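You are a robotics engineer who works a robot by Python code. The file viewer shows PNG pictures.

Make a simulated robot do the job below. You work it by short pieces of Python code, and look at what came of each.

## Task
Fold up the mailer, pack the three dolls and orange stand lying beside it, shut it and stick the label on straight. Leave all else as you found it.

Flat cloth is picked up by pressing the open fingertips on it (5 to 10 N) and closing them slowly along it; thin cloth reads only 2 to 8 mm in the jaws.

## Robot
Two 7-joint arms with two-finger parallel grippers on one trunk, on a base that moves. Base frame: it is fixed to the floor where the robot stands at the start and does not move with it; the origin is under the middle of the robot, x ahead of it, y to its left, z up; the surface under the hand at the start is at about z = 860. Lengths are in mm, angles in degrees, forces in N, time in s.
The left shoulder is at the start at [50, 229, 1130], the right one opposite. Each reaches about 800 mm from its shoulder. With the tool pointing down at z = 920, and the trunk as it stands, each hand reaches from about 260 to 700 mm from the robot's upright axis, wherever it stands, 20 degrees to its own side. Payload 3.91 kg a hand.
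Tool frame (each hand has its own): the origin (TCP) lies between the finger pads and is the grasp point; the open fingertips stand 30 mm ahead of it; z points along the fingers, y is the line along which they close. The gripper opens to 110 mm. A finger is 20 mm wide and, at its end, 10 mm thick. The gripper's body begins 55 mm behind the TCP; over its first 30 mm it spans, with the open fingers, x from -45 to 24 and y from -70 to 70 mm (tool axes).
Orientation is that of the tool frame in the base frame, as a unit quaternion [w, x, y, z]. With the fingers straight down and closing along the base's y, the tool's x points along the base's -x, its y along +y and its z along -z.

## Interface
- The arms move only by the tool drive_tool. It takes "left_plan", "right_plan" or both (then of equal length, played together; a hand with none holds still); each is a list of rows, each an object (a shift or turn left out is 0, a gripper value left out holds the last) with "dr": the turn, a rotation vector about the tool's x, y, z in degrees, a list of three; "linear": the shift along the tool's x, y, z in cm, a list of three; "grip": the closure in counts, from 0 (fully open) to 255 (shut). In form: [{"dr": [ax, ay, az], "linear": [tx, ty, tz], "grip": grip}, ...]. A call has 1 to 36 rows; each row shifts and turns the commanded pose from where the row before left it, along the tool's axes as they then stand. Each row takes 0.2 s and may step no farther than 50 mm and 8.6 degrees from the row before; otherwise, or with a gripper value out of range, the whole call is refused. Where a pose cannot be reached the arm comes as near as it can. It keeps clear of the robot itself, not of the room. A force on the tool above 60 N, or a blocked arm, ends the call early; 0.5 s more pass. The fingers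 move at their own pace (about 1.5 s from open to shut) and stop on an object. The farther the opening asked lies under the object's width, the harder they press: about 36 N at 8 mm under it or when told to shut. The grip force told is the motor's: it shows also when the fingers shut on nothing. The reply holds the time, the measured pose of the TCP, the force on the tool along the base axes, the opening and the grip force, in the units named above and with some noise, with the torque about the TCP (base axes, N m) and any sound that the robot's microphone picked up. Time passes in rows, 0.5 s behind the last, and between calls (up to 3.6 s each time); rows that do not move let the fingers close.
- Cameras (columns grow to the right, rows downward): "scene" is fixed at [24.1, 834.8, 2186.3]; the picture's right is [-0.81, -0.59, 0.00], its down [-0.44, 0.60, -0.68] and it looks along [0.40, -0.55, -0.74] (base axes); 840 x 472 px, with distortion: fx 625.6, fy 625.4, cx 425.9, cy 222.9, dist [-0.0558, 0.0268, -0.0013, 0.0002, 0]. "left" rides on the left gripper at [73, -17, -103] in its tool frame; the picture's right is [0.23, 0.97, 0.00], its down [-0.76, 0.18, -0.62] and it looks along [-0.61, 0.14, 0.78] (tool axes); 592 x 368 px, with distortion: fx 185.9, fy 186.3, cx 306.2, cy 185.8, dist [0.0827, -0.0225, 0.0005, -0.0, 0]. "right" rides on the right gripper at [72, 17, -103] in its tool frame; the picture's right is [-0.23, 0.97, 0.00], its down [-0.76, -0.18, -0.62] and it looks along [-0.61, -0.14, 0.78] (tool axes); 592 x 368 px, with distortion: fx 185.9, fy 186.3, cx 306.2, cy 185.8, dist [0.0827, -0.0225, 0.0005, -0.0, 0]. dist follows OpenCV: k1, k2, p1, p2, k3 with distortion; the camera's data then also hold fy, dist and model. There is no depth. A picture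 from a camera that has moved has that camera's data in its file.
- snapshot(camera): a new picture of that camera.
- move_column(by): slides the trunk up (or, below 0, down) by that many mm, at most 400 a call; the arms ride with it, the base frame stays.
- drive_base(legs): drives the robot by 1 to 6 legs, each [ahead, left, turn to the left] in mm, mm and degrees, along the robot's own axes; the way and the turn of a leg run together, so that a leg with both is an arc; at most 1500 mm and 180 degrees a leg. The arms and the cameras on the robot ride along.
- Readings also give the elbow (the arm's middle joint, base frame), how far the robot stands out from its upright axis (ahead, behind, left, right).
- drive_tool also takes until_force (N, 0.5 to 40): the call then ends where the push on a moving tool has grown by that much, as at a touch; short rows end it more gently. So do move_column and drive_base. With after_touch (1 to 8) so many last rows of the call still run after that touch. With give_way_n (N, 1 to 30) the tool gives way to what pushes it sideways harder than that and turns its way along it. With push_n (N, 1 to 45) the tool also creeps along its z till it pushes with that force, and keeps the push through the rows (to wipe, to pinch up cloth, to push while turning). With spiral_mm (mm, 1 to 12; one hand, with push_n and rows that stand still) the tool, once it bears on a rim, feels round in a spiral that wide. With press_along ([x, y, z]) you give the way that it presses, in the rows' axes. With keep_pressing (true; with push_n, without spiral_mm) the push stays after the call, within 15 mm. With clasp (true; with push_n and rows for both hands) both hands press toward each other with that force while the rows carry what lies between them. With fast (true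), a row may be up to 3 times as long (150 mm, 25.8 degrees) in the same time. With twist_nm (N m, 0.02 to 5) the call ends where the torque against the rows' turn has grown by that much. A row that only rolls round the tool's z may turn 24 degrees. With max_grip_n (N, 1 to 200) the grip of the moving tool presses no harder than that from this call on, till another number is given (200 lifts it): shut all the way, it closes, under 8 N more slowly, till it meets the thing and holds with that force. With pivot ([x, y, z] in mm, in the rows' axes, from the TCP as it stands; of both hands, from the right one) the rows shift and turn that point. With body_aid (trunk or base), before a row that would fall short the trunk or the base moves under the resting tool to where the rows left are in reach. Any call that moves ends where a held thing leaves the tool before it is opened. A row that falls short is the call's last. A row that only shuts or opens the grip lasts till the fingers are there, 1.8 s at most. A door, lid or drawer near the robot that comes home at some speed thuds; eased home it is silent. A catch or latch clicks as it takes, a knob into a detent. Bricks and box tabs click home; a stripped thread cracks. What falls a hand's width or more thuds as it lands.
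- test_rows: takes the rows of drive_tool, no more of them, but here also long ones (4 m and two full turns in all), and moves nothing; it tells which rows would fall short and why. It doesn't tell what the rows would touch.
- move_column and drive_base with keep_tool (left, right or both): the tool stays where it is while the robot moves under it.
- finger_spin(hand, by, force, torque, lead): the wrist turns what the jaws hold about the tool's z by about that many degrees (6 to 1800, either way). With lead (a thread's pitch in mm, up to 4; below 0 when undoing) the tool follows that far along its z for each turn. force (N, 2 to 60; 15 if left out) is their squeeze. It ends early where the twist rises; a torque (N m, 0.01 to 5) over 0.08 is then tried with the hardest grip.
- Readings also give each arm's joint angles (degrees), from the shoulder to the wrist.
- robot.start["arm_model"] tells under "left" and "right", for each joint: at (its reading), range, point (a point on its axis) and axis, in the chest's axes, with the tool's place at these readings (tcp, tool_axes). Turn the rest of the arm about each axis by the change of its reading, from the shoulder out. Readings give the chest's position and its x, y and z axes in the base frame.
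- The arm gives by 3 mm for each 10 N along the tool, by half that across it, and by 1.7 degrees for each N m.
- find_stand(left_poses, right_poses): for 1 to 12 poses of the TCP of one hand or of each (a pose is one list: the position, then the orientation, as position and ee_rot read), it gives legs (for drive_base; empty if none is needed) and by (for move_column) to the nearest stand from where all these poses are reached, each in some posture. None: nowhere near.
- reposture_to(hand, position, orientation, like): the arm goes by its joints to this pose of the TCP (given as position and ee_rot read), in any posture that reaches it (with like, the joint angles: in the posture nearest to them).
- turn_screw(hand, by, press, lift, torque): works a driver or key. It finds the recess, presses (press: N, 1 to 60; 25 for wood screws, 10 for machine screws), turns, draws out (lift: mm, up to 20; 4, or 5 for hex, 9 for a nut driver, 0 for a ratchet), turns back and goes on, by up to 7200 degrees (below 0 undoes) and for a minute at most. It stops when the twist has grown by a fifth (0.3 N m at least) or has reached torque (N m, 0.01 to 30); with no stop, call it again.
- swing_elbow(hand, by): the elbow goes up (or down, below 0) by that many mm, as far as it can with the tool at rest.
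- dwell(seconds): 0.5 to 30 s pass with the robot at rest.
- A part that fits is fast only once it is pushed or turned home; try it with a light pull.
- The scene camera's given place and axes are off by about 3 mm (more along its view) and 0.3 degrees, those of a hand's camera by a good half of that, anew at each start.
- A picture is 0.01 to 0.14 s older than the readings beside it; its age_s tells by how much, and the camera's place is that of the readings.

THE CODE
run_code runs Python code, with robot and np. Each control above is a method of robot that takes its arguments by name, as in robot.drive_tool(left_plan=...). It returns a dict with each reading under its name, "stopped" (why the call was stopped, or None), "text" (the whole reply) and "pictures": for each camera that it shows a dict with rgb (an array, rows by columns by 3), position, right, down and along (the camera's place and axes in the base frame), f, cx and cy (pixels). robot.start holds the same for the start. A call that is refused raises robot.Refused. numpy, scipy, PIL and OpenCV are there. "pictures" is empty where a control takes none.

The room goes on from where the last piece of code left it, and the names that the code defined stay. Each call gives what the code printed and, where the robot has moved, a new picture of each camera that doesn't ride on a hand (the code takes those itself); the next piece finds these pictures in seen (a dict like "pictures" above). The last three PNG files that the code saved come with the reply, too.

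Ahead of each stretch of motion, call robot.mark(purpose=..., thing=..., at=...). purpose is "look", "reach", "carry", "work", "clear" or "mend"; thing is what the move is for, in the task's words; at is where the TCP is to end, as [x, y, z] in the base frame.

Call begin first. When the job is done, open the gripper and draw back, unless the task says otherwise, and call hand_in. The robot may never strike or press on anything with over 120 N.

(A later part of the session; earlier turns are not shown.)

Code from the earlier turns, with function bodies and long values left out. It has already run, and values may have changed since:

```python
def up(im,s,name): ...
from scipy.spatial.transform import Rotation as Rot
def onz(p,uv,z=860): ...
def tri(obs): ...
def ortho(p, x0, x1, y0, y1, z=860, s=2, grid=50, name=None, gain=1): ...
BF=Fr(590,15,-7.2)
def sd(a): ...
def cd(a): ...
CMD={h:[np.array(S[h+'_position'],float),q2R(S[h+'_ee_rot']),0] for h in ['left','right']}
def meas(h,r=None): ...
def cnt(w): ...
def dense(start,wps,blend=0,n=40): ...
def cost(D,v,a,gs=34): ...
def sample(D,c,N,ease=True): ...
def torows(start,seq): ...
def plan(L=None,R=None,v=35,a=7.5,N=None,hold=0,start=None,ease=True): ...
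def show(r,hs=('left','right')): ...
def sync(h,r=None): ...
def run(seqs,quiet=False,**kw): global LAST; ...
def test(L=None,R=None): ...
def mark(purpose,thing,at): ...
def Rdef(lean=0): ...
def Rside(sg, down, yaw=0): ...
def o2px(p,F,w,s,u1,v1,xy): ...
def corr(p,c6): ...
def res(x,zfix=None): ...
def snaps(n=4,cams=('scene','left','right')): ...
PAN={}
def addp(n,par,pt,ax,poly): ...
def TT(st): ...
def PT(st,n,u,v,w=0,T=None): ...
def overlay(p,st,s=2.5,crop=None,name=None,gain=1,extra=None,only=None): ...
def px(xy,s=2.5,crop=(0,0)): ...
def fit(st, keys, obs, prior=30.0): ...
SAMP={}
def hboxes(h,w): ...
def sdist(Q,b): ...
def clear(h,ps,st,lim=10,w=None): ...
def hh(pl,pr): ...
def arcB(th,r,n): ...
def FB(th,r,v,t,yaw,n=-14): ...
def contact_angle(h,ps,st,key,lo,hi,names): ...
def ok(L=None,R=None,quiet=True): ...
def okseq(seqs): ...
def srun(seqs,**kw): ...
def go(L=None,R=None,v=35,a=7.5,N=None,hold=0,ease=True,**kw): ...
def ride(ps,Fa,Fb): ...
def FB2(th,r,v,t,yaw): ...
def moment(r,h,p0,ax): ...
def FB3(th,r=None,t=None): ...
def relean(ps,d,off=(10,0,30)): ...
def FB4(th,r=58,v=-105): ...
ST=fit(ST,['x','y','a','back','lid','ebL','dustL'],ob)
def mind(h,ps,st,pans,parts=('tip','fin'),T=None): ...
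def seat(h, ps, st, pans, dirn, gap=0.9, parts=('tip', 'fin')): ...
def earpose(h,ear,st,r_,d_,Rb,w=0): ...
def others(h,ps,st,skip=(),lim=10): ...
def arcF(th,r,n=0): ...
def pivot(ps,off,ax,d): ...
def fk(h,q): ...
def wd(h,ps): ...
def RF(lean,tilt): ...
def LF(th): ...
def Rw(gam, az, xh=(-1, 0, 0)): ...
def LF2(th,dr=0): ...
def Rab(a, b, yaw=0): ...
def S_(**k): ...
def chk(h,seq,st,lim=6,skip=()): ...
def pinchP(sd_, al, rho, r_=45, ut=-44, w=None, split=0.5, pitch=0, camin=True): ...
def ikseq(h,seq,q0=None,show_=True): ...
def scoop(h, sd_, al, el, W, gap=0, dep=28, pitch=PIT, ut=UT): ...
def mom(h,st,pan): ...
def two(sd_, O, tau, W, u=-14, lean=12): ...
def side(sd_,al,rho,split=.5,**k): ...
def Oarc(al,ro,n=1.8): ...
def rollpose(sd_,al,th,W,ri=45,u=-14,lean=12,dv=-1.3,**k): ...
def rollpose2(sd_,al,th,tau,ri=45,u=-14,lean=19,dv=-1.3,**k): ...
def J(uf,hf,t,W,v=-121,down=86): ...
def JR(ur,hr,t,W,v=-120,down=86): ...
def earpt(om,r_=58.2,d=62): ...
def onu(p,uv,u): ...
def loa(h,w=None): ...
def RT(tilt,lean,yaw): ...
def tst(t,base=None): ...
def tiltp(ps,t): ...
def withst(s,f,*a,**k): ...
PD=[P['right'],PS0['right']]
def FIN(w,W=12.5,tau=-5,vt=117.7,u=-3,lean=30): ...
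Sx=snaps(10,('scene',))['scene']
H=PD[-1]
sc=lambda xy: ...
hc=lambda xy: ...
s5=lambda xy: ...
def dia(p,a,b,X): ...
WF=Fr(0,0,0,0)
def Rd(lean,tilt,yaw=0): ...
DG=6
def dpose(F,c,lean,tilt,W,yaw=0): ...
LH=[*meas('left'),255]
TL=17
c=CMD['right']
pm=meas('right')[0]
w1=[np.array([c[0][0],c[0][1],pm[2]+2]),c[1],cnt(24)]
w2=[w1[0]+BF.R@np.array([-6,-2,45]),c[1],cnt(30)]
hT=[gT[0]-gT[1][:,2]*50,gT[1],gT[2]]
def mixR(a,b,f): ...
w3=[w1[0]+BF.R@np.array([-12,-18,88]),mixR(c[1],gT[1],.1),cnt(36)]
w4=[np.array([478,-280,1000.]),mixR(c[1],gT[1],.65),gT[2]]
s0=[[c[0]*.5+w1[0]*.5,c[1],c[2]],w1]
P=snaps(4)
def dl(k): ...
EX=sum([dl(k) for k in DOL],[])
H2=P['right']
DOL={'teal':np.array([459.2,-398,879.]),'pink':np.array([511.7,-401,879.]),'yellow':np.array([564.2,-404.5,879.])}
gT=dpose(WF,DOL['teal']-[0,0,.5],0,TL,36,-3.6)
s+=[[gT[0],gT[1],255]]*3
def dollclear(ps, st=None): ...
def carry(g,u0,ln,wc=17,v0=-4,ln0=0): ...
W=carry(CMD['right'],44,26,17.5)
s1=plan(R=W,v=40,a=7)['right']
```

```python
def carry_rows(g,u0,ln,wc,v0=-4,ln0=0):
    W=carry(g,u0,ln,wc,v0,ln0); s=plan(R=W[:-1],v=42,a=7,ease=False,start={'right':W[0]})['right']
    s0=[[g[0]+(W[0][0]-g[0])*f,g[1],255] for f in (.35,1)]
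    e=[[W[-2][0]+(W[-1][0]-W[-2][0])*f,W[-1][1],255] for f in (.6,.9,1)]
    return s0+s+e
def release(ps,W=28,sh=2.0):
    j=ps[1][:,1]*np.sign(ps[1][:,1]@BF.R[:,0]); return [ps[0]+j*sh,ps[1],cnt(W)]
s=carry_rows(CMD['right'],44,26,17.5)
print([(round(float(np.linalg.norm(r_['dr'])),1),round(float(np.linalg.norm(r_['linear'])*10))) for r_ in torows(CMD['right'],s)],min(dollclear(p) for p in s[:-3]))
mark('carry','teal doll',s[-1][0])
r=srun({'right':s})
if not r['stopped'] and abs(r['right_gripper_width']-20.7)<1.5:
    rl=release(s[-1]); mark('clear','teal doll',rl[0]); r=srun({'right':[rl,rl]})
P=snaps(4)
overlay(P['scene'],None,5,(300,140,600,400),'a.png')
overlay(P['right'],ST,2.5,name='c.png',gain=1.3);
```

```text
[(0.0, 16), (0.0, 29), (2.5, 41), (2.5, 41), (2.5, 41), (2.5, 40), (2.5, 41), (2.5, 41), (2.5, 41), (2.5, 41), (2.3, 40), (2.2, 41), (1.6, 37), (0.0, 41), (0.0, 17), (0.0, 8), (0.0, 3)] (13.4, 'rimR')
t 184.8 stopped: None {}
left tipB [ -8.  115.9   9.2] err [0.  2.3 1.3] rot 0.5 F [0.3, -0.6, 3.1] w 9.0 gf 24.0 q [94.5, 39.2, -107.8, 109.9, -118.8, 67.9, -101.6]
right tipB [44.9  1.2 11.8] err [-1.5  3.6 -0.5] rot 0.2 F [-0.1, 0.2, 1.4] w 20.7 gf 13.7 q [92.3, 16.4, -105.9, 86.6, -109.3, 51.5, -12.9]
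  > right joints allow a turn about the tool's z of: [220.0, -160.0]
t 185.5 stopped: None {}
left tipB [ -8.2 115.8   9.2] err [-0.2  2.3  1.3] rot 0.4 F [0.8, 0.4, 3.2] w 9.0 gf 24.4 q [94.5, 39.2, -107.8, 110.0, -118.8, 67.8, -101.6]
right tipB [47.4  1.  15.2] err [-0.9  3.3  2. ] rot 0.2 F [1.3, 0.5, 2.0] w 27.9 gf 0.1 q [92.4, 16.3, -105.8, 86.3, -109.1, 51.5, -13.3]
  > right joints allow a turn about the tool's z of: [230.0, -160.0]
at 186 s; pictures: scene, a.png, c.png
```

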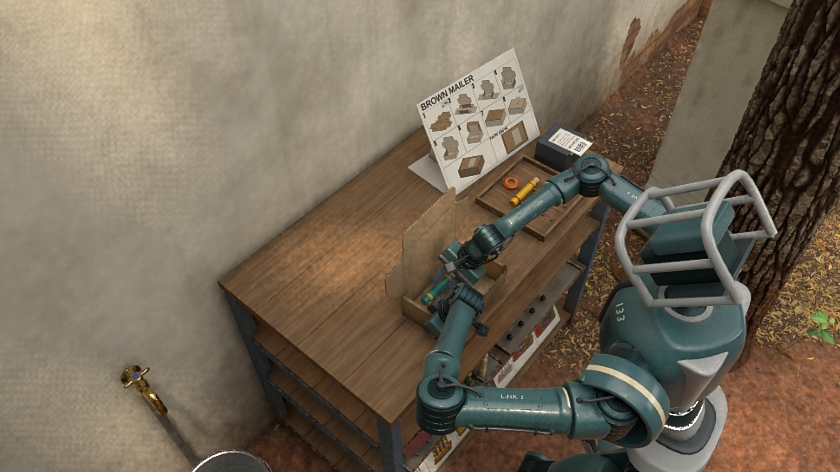

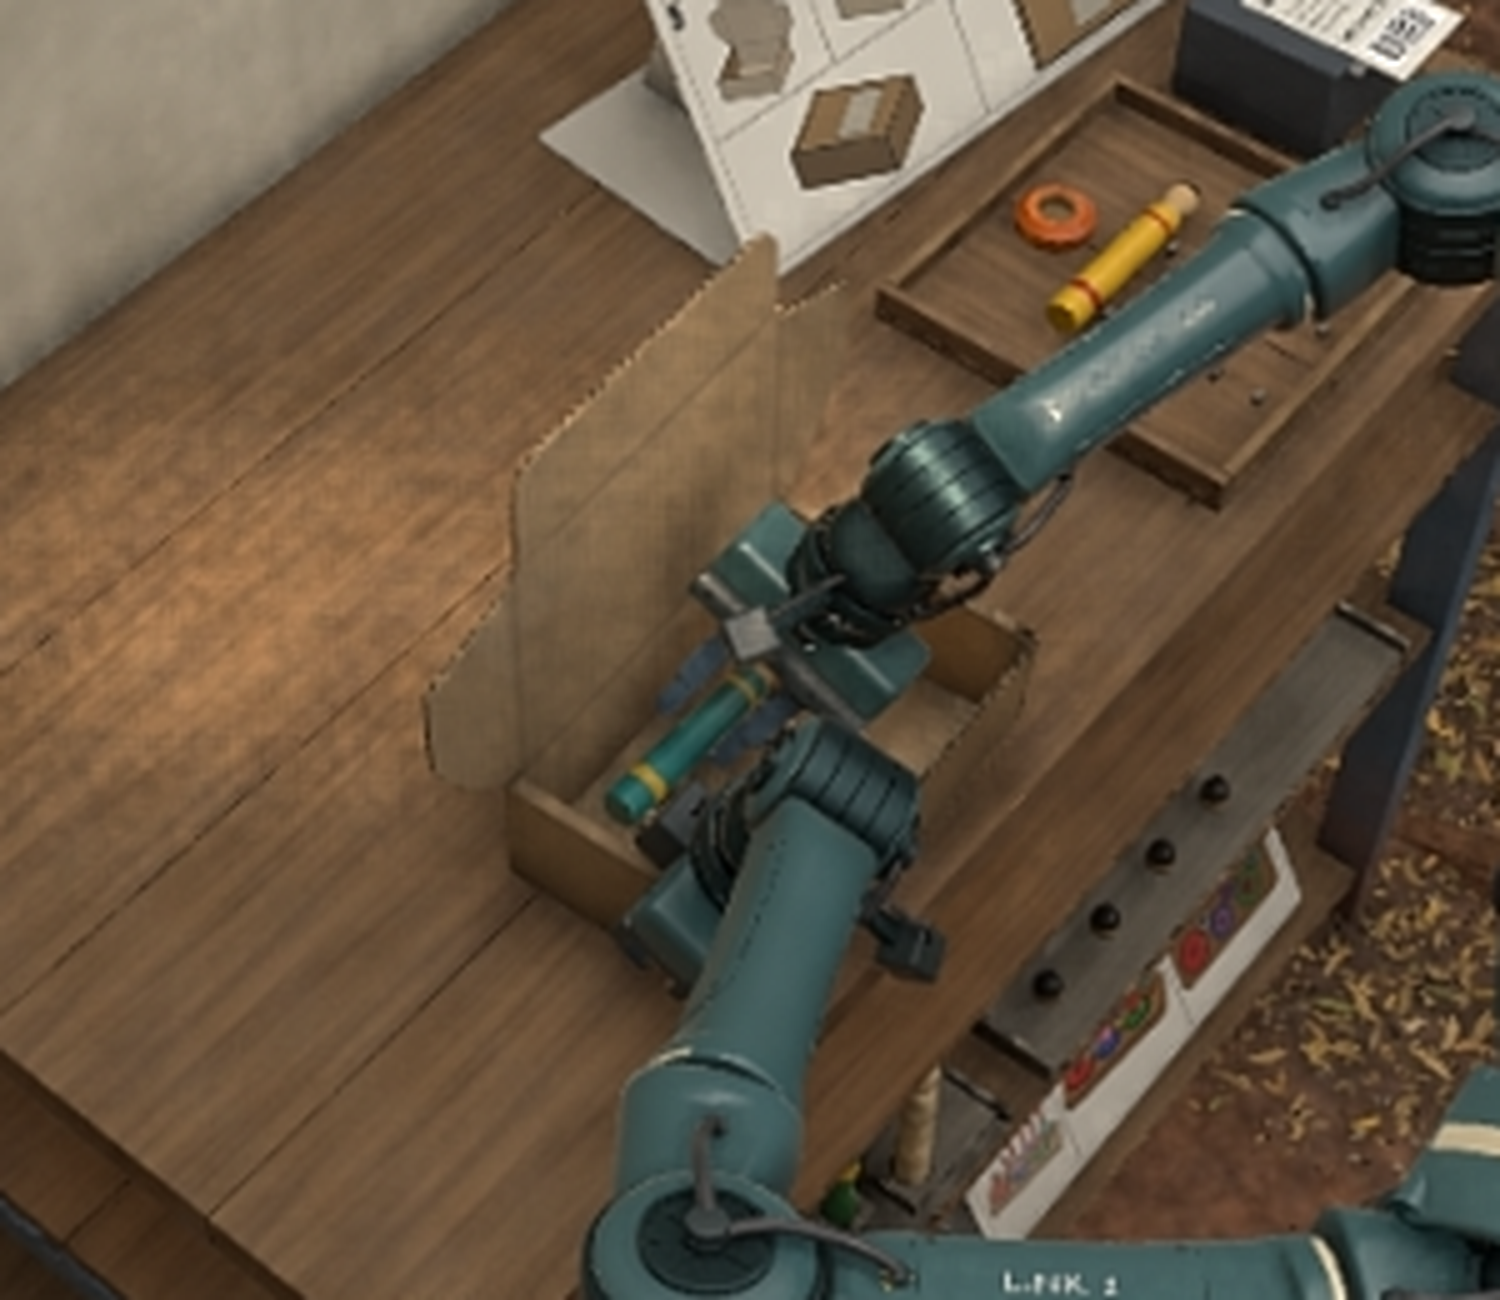

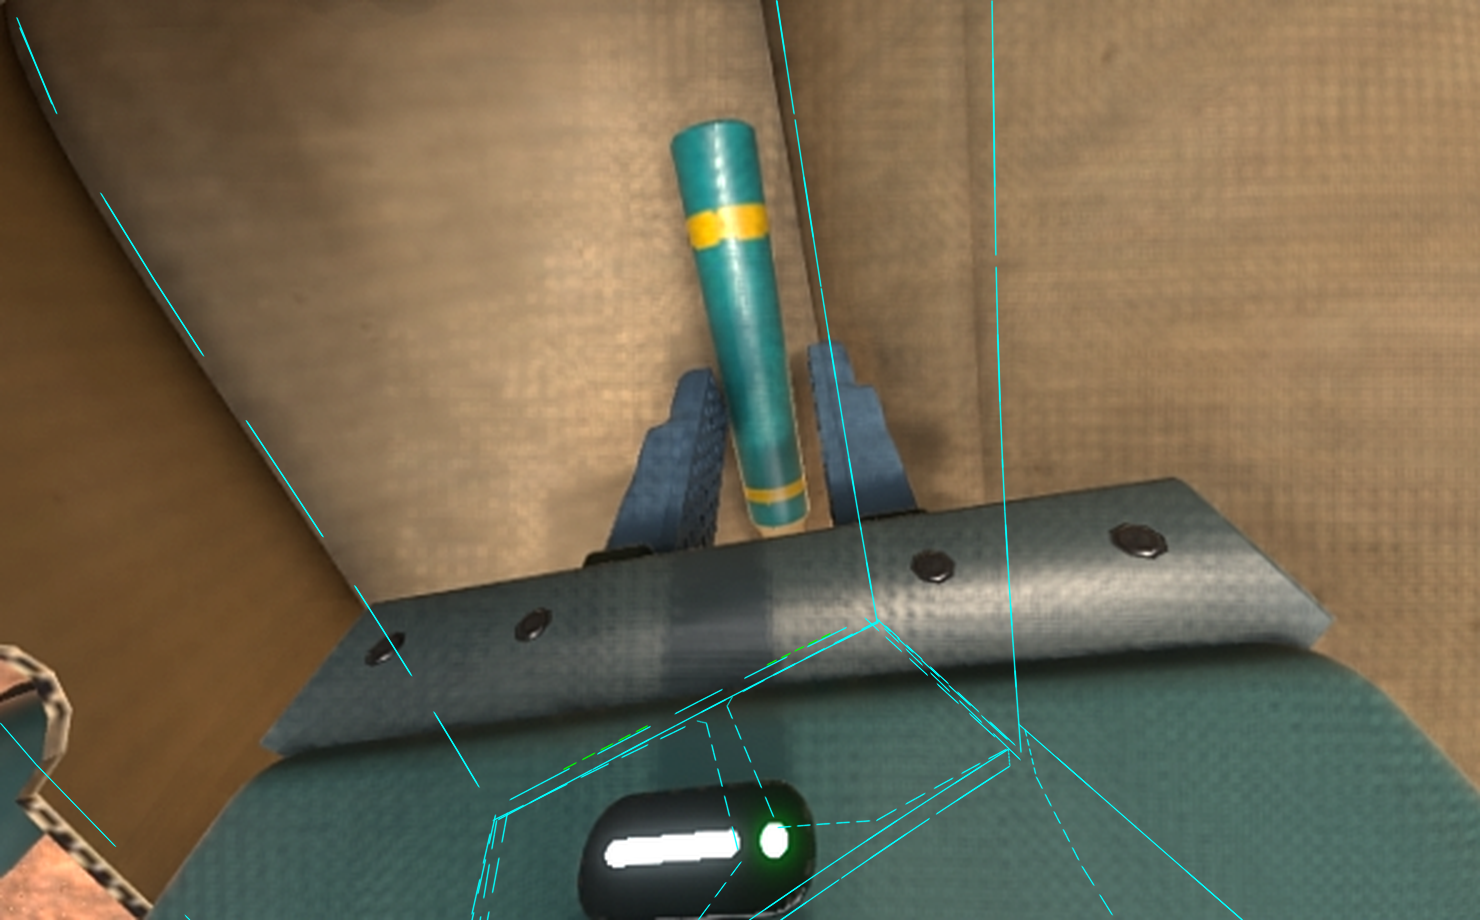

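```python
def fetch_rows(g,W,u_in=None):
    c=CMD['right']; Rb=BF.R.T@c[1]; ln=np.degrees(np.arcsin(Rb[0,2]/cd(TL))); cb=BF.B(c[0]+24*c[1][:,2])
    w1=[c[0]+BF.R@np.array([-28*np.tan(np.radians(ln)),0,28]),c[1],c[2]]
    w2=[c[0]+BF.R@np.array([-70*np.tan(np.radians(ln)),-35,75]),c[1],cnt(W)]
    w3=[BF.W((min(cb[0]-30,-8),-140,132)),mixR(c[1],g[1],.3),cnt(W)]
    hv=[g[0]-g[1][:,2]*30,g[1],cnt(W)]
    w4=[hv[0]+np.array([-8,45,48]),mixR(c[1],g[1],.92),cnt(W)]
    s=[[c[0]+(w1[0]-c[0])*.4,c[1],c[2]],w1]+plan(R=[w2,w3,w4,hv],v=42,a=7,ease=False,start={'right':w1})['right']
    s+=[[hv[0]+(g[0]-hv[0])*f,g[1],cnt(W)] for f in (.6,.9,1)]
    return s
gP=dpose(WF,DOL['pink']+[0,-1.5,1],8,TL,36,-3.6)
s=fetch_rows(gP,36)
print(len(s),[(i,clear('right',p,ST,12)[:1]) for i,p in enumerate(s) if clear('right',p,ST,12)],min(hh(LH,p)[0] for p in s))
mark('reach','pink doll',gP[0])
r=srun({'right':s+[[gP[0],gP[1],255]]*3},max_grip_n=15)
P=snaps(4)
overlay(P['scene'],None,5,(300,140,600,400),'a.png')
overlay(P['right'],None,2.5,name='c.png');
```

```text
17 [(0, [(6.5, 'body', 'lid', (196, -49))]), (15, [(9.0, 'tip-', 'table')]), (16, [(6.2, 'tip-', 'table')])] (21.0, 'wrist', 'cam')
t 190.9 stopped: None {}
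left tipB [ -8.2 115.8   9.2] err [-0.2  2.3  1.3] rot 0.4 F [-0.5, 0.2, 3.8] w 9.0 gf 24.6 q [95.0, 39.3, -107.6, 110.1, -118.3, 68.1, -101.8]
right tipB [  -0.5 -427.5   12.1] err [-0.1  2.5 -0.2] rot 0.2 F [-0.3, -0.5, -1.3] w 20.6 gf 14.2 q [94.7, 67.3, -105.0, 80.9, -71.5, 68.0, -78.8]
  > right joints allow a turn about the tool's z of: [250.0, -90.0]
at 191 s; pictures: scene, a.png, c.png
```

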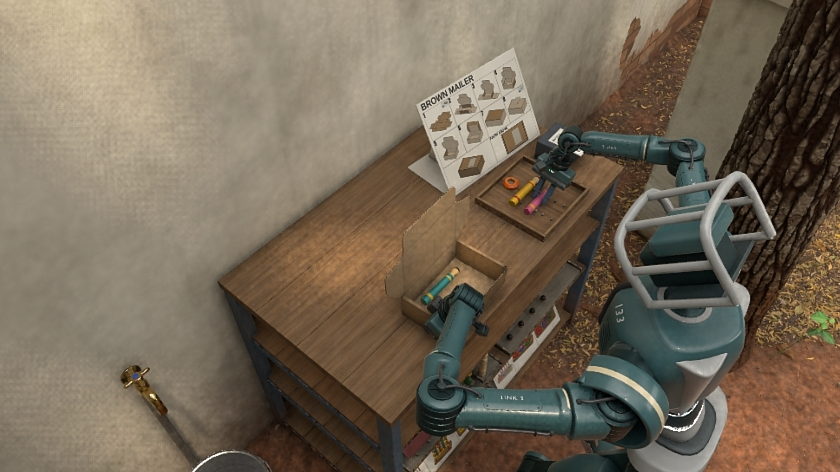

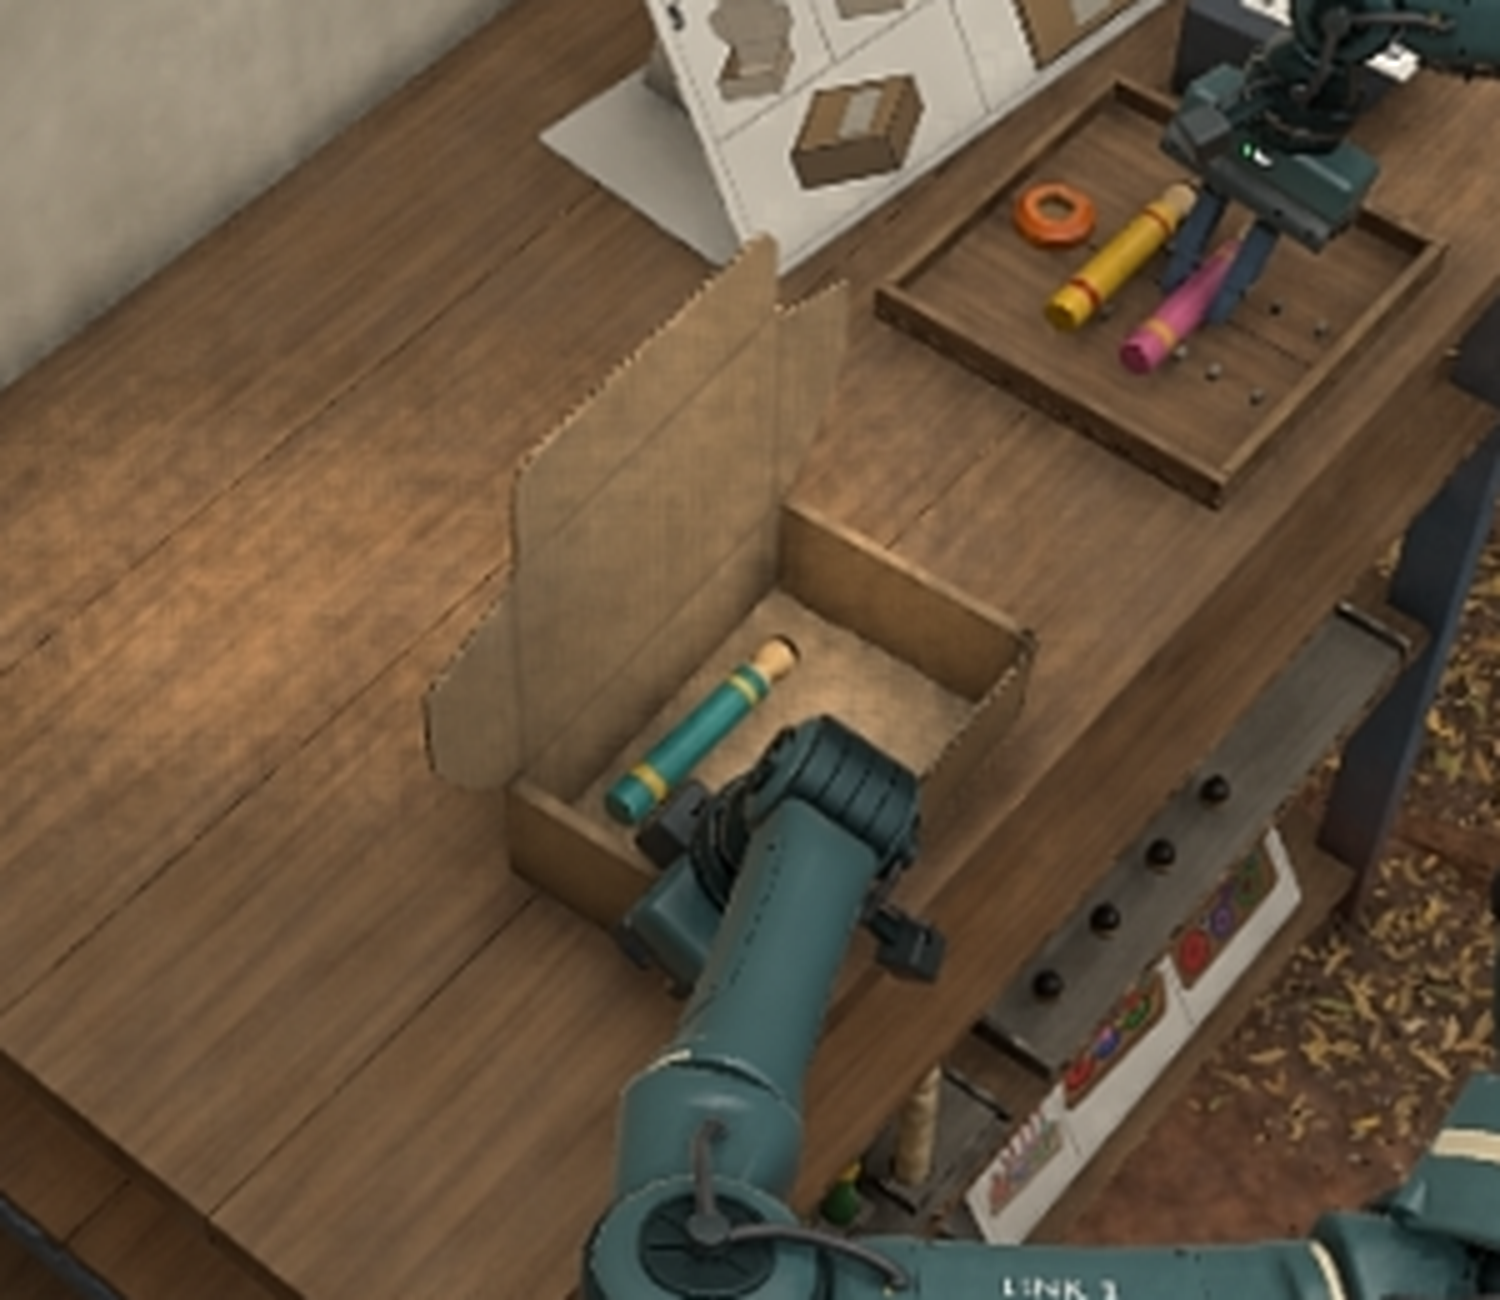

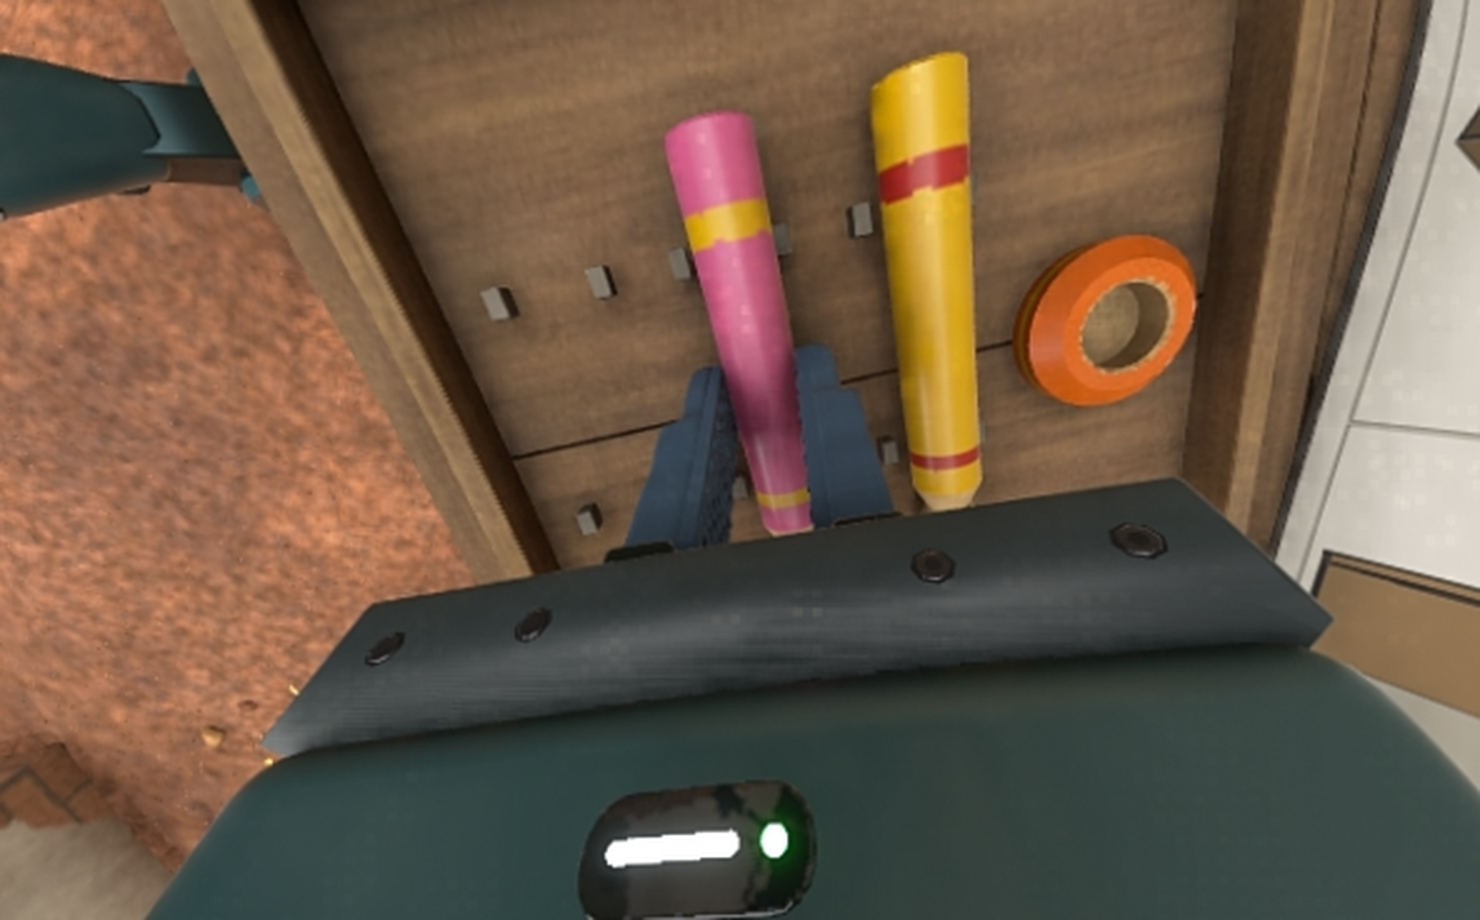

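```python
print('teal',BF.B(onz(P['scene'],[s5((622,803)),s5((778,657))],876)).round(1),'stand',onz(P['right'],px((1129,322)),886.5).round(1))
PD.append(P['right'])
ortho(P['right'],520,660,-460,-340,z=879,s=6,grid=20,name='b.png',gain=1.2)
s=carry_rows(CMD['right'],12,10,17.5,v0=-6,ln0=8)[:-1]
s+=[dpose(BF,(16,-6,16.5),13,TL,0),dpose(BF,(21,-6,16.3),16,TL,0)]
print(min(dollclear(p) for p in s[:-4]),[(i,clear('right',[p[0],p[1],cnt(22)],ST,10)[:2]) for i,p in enumerate(s) if clear('right',[p[0],p[1],cnt(22)],ST,10)],min(hh(LH,p)[0] for p in s))
mark('carry','pink doll',s[-1][0])
r=srun({'right':s})
if not r['stopped'] and abs(r['right_gripper_width']-20.7)<1.5:
    rl=release(s[-1],27,1.5); mark('clear','pink doll',rl[0]); r=srun({'right':[rl,rl]})
P=snaps(4)
overlay(P['scene'],None,5,(300,140,600,400),'a.png')
overlay(P['right'],ST,2.5,name='c.png',gain=1.3);
```

```text
teal [[ 49.8  60.4  14. ]
 [ 41.3 -64.9  14. ]] stand [[ 616.6 -410.5  886.5]]
(14.6, 'rimR') [(15, [(7.7, 'tip-', 'base', (-9, -14)), (8.4, 'tip-', 'table')]), (16, [(3.4, 'tip-', 'base', (-1, -14)), (3.9, 'tip-', 'table')]), (17, [(2.1, 'tip-', 'base', (3, -14)), (2.8, 'tip-', 'table')])] (23.6, 'wrist', 'cam')
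t 194.9 stopped: None {}
left tipB [ -8.1 115.8   9.2] err [-0.1  2.3  1.3] rot 0.4 F [-1.1, -0.5, 3.8] w 9.0 gf 24.1 q [94.5, 39.2, -107.8, 109.9, -118.8, 67.8, -101.6]
right tipB [22.1 -1.6 10.5] err [-0.3  2.7 -0.3] rot 0.2 F [-0.1, 1.0, 0.3] w 20.6 gf 14.4 q [94.9, 15.7, -107.5, 84.2, -93.1, 53.2, -20.1]
  > right joints allow a turn about the tool's z of: [190.0, -150.0]
t 195.7 stopped: None {}
left tipB [ -8.1 115.8   9.2] err [-0.1  2.3  1.3] rot 0.4 F [-0.8, -0.2, 3.5] w 9.0 gf 24.0 q [94.5, 39.2, -107.8, 109.9, -118.8, 67.8, -101.6]
right tipB [23.9 -2.8 11.6] err [-0.1  1.5  0.4] rot 0.2 F [-0.8, 0.5, 0.4] w 27.4 gf 0.1 q [94.9, 15.6, -107.4, 83.8, -92.8, 53.3, -20.5]
  > right joints allow a turn about the tool's z of: [190.0, -150.0]
at 196 s; pictures: scene, b.png, a.png, c.png
```

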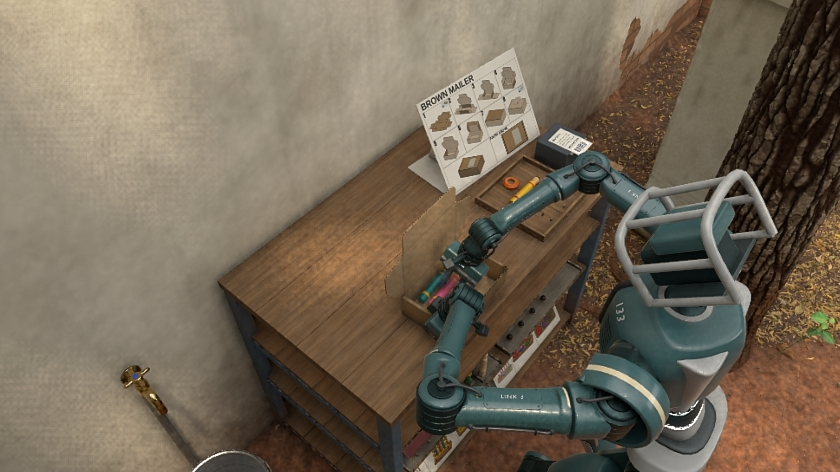

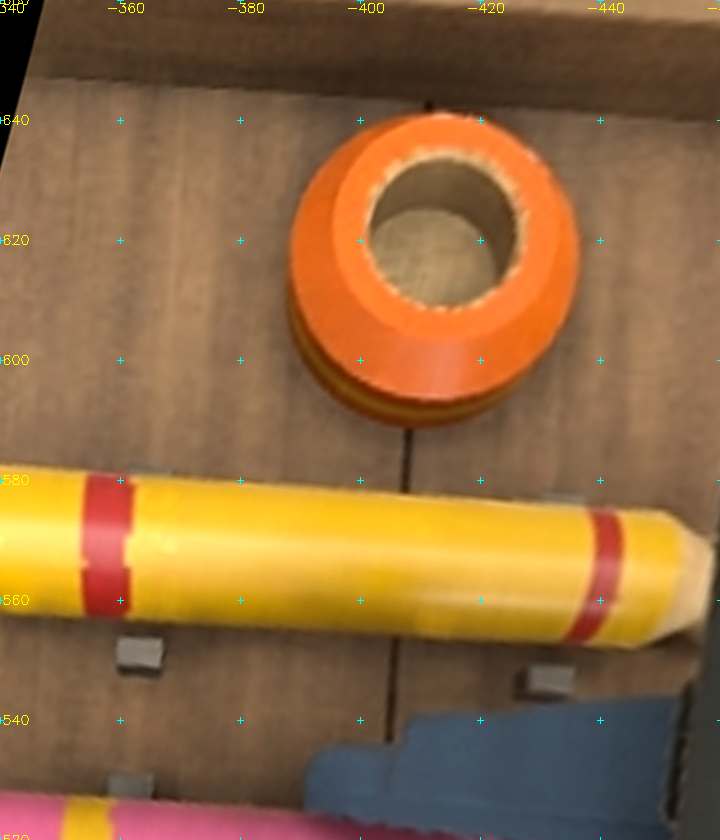

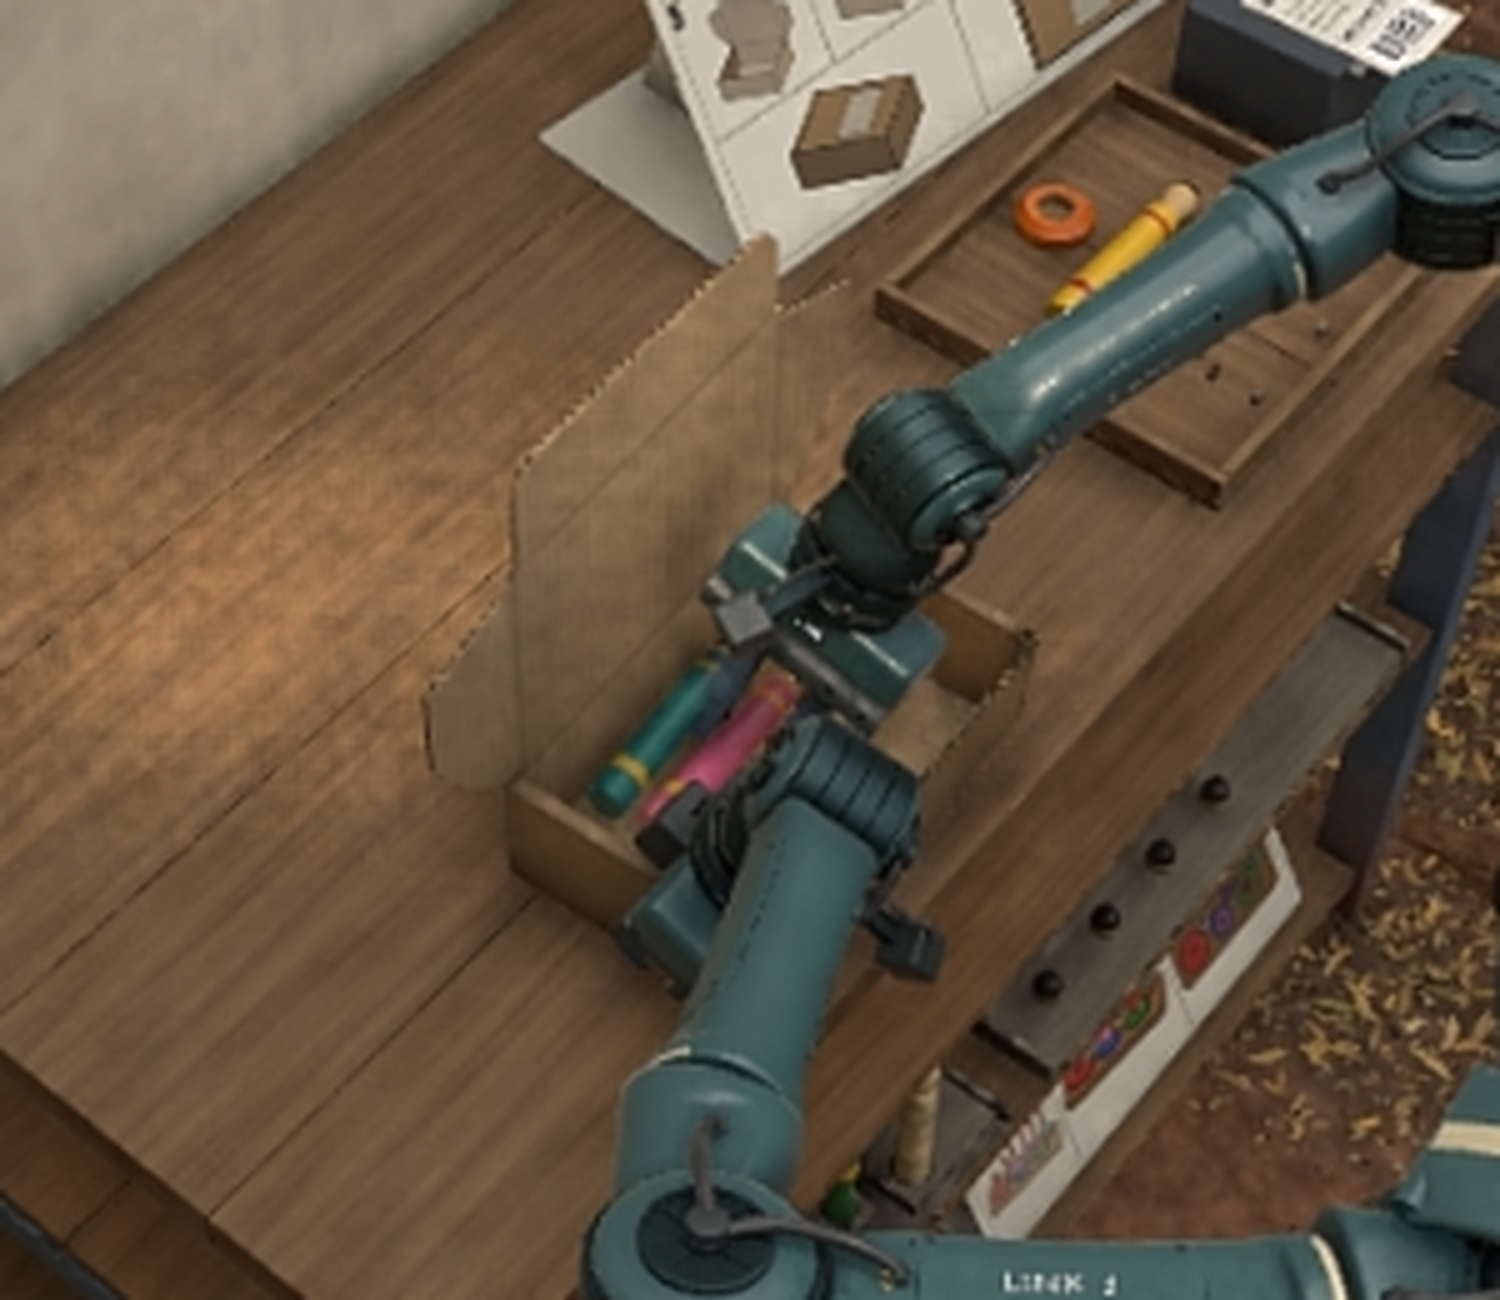

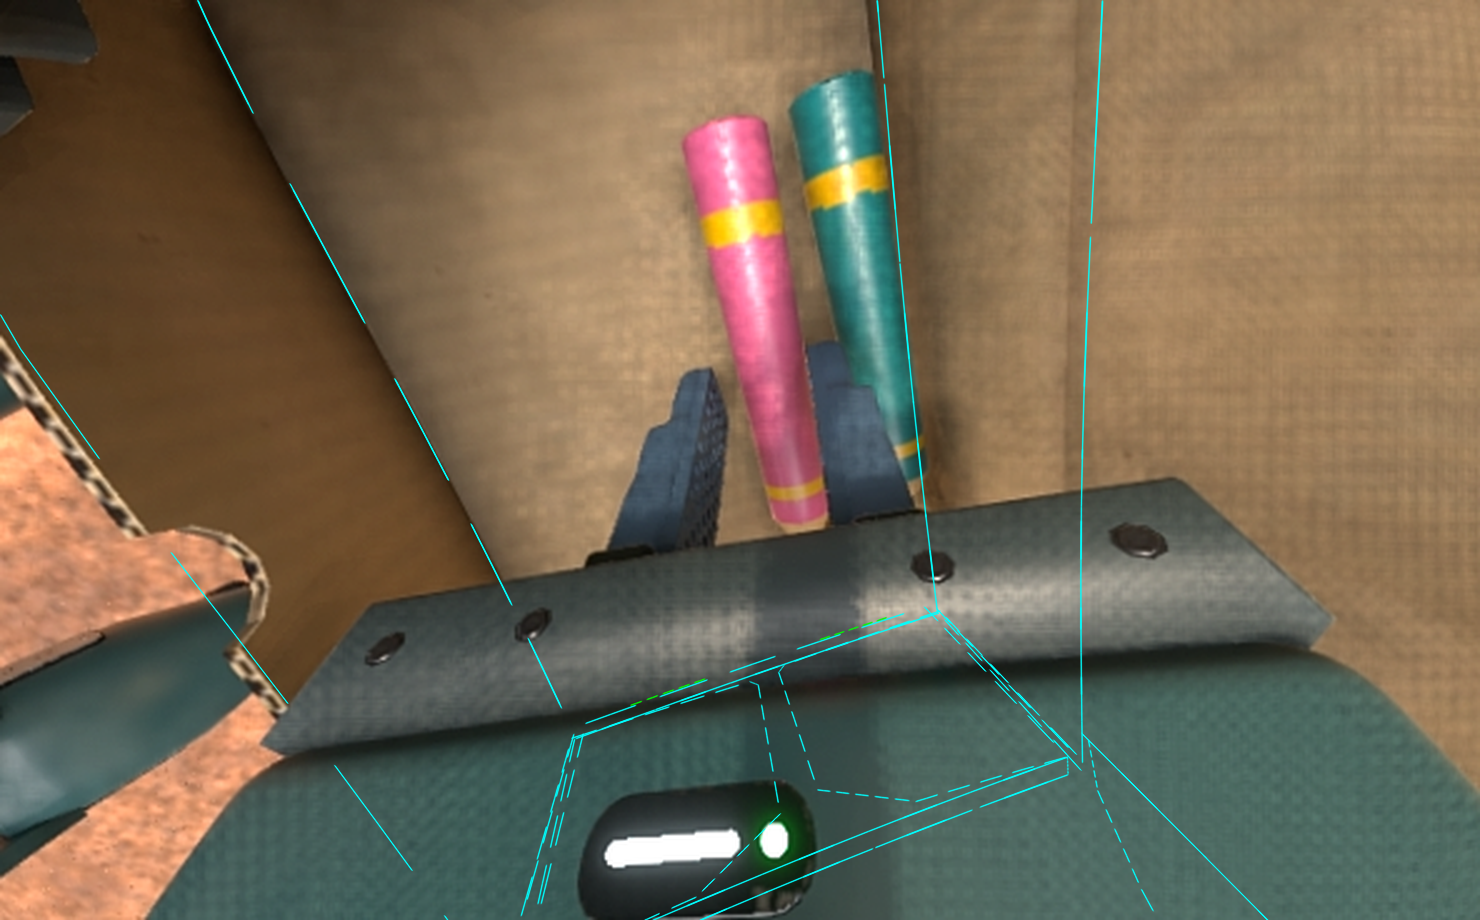

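```python
DOL['yellow']=np.array([565.5,-403.5,879.])
gY=dpose(WF,DOL['yellow']+[-.3,-1.5,1.3],13,TL,31,-3.6)
s=fetch_rows(gY,31)
print(len(s),[(i,clear('right',p,ST,9)[:1]) for i,p in enumerate(s) if clear('right',p,ST,9)],min(hh(LH,p)[0] for p in s))
mark('reach','yellow doll',gY[0])
r=srun({'right':s+[[gY[0],gY[1],255]]*3},max_grip_n=15)
P=snaps(4)
overlay(P['scene'],None,5,(300,140,600,400),'a.png')
overlay(P['right'],None,2.5,name='c.png'); PD.append(P['right'])
ortho(P['right'],540,680,-470,-350,z=879,s=6,grid=20,name='b.png',gain=1.2);
```

```text
17 [(15, [(7.5, 'tip-', 'table')]), (16, [(4.7, 'tip-', 'table')])] (26.3, 'wrist', 'cam')
t 200.5 stopped: None {}
left tipB [ -8.1 115.8   9.2] err [-0.1  2.3  1.3] rot 0.4 F [-1.1, 0.2, 3.7] w 9.0 gf 24.1 q [94.9, 39.3, -107.6, 110.1, -118.4, 68.1, -101.8]
right tipB [  55.1 -429.5   14.2] err [1.6 2.  1.5] rot 0.3 F [-0.1, 0.0, 0.5] w 20.5 gf 13.6 q [93.3, 59.9, -105.0, 69.6, -68.9, 63.9, -84.5]
  > right joints allow a turn about the tool's z of: [260.0, -90.0]
at 201 s; pictures: scene, a.png, c.png, b.png
```

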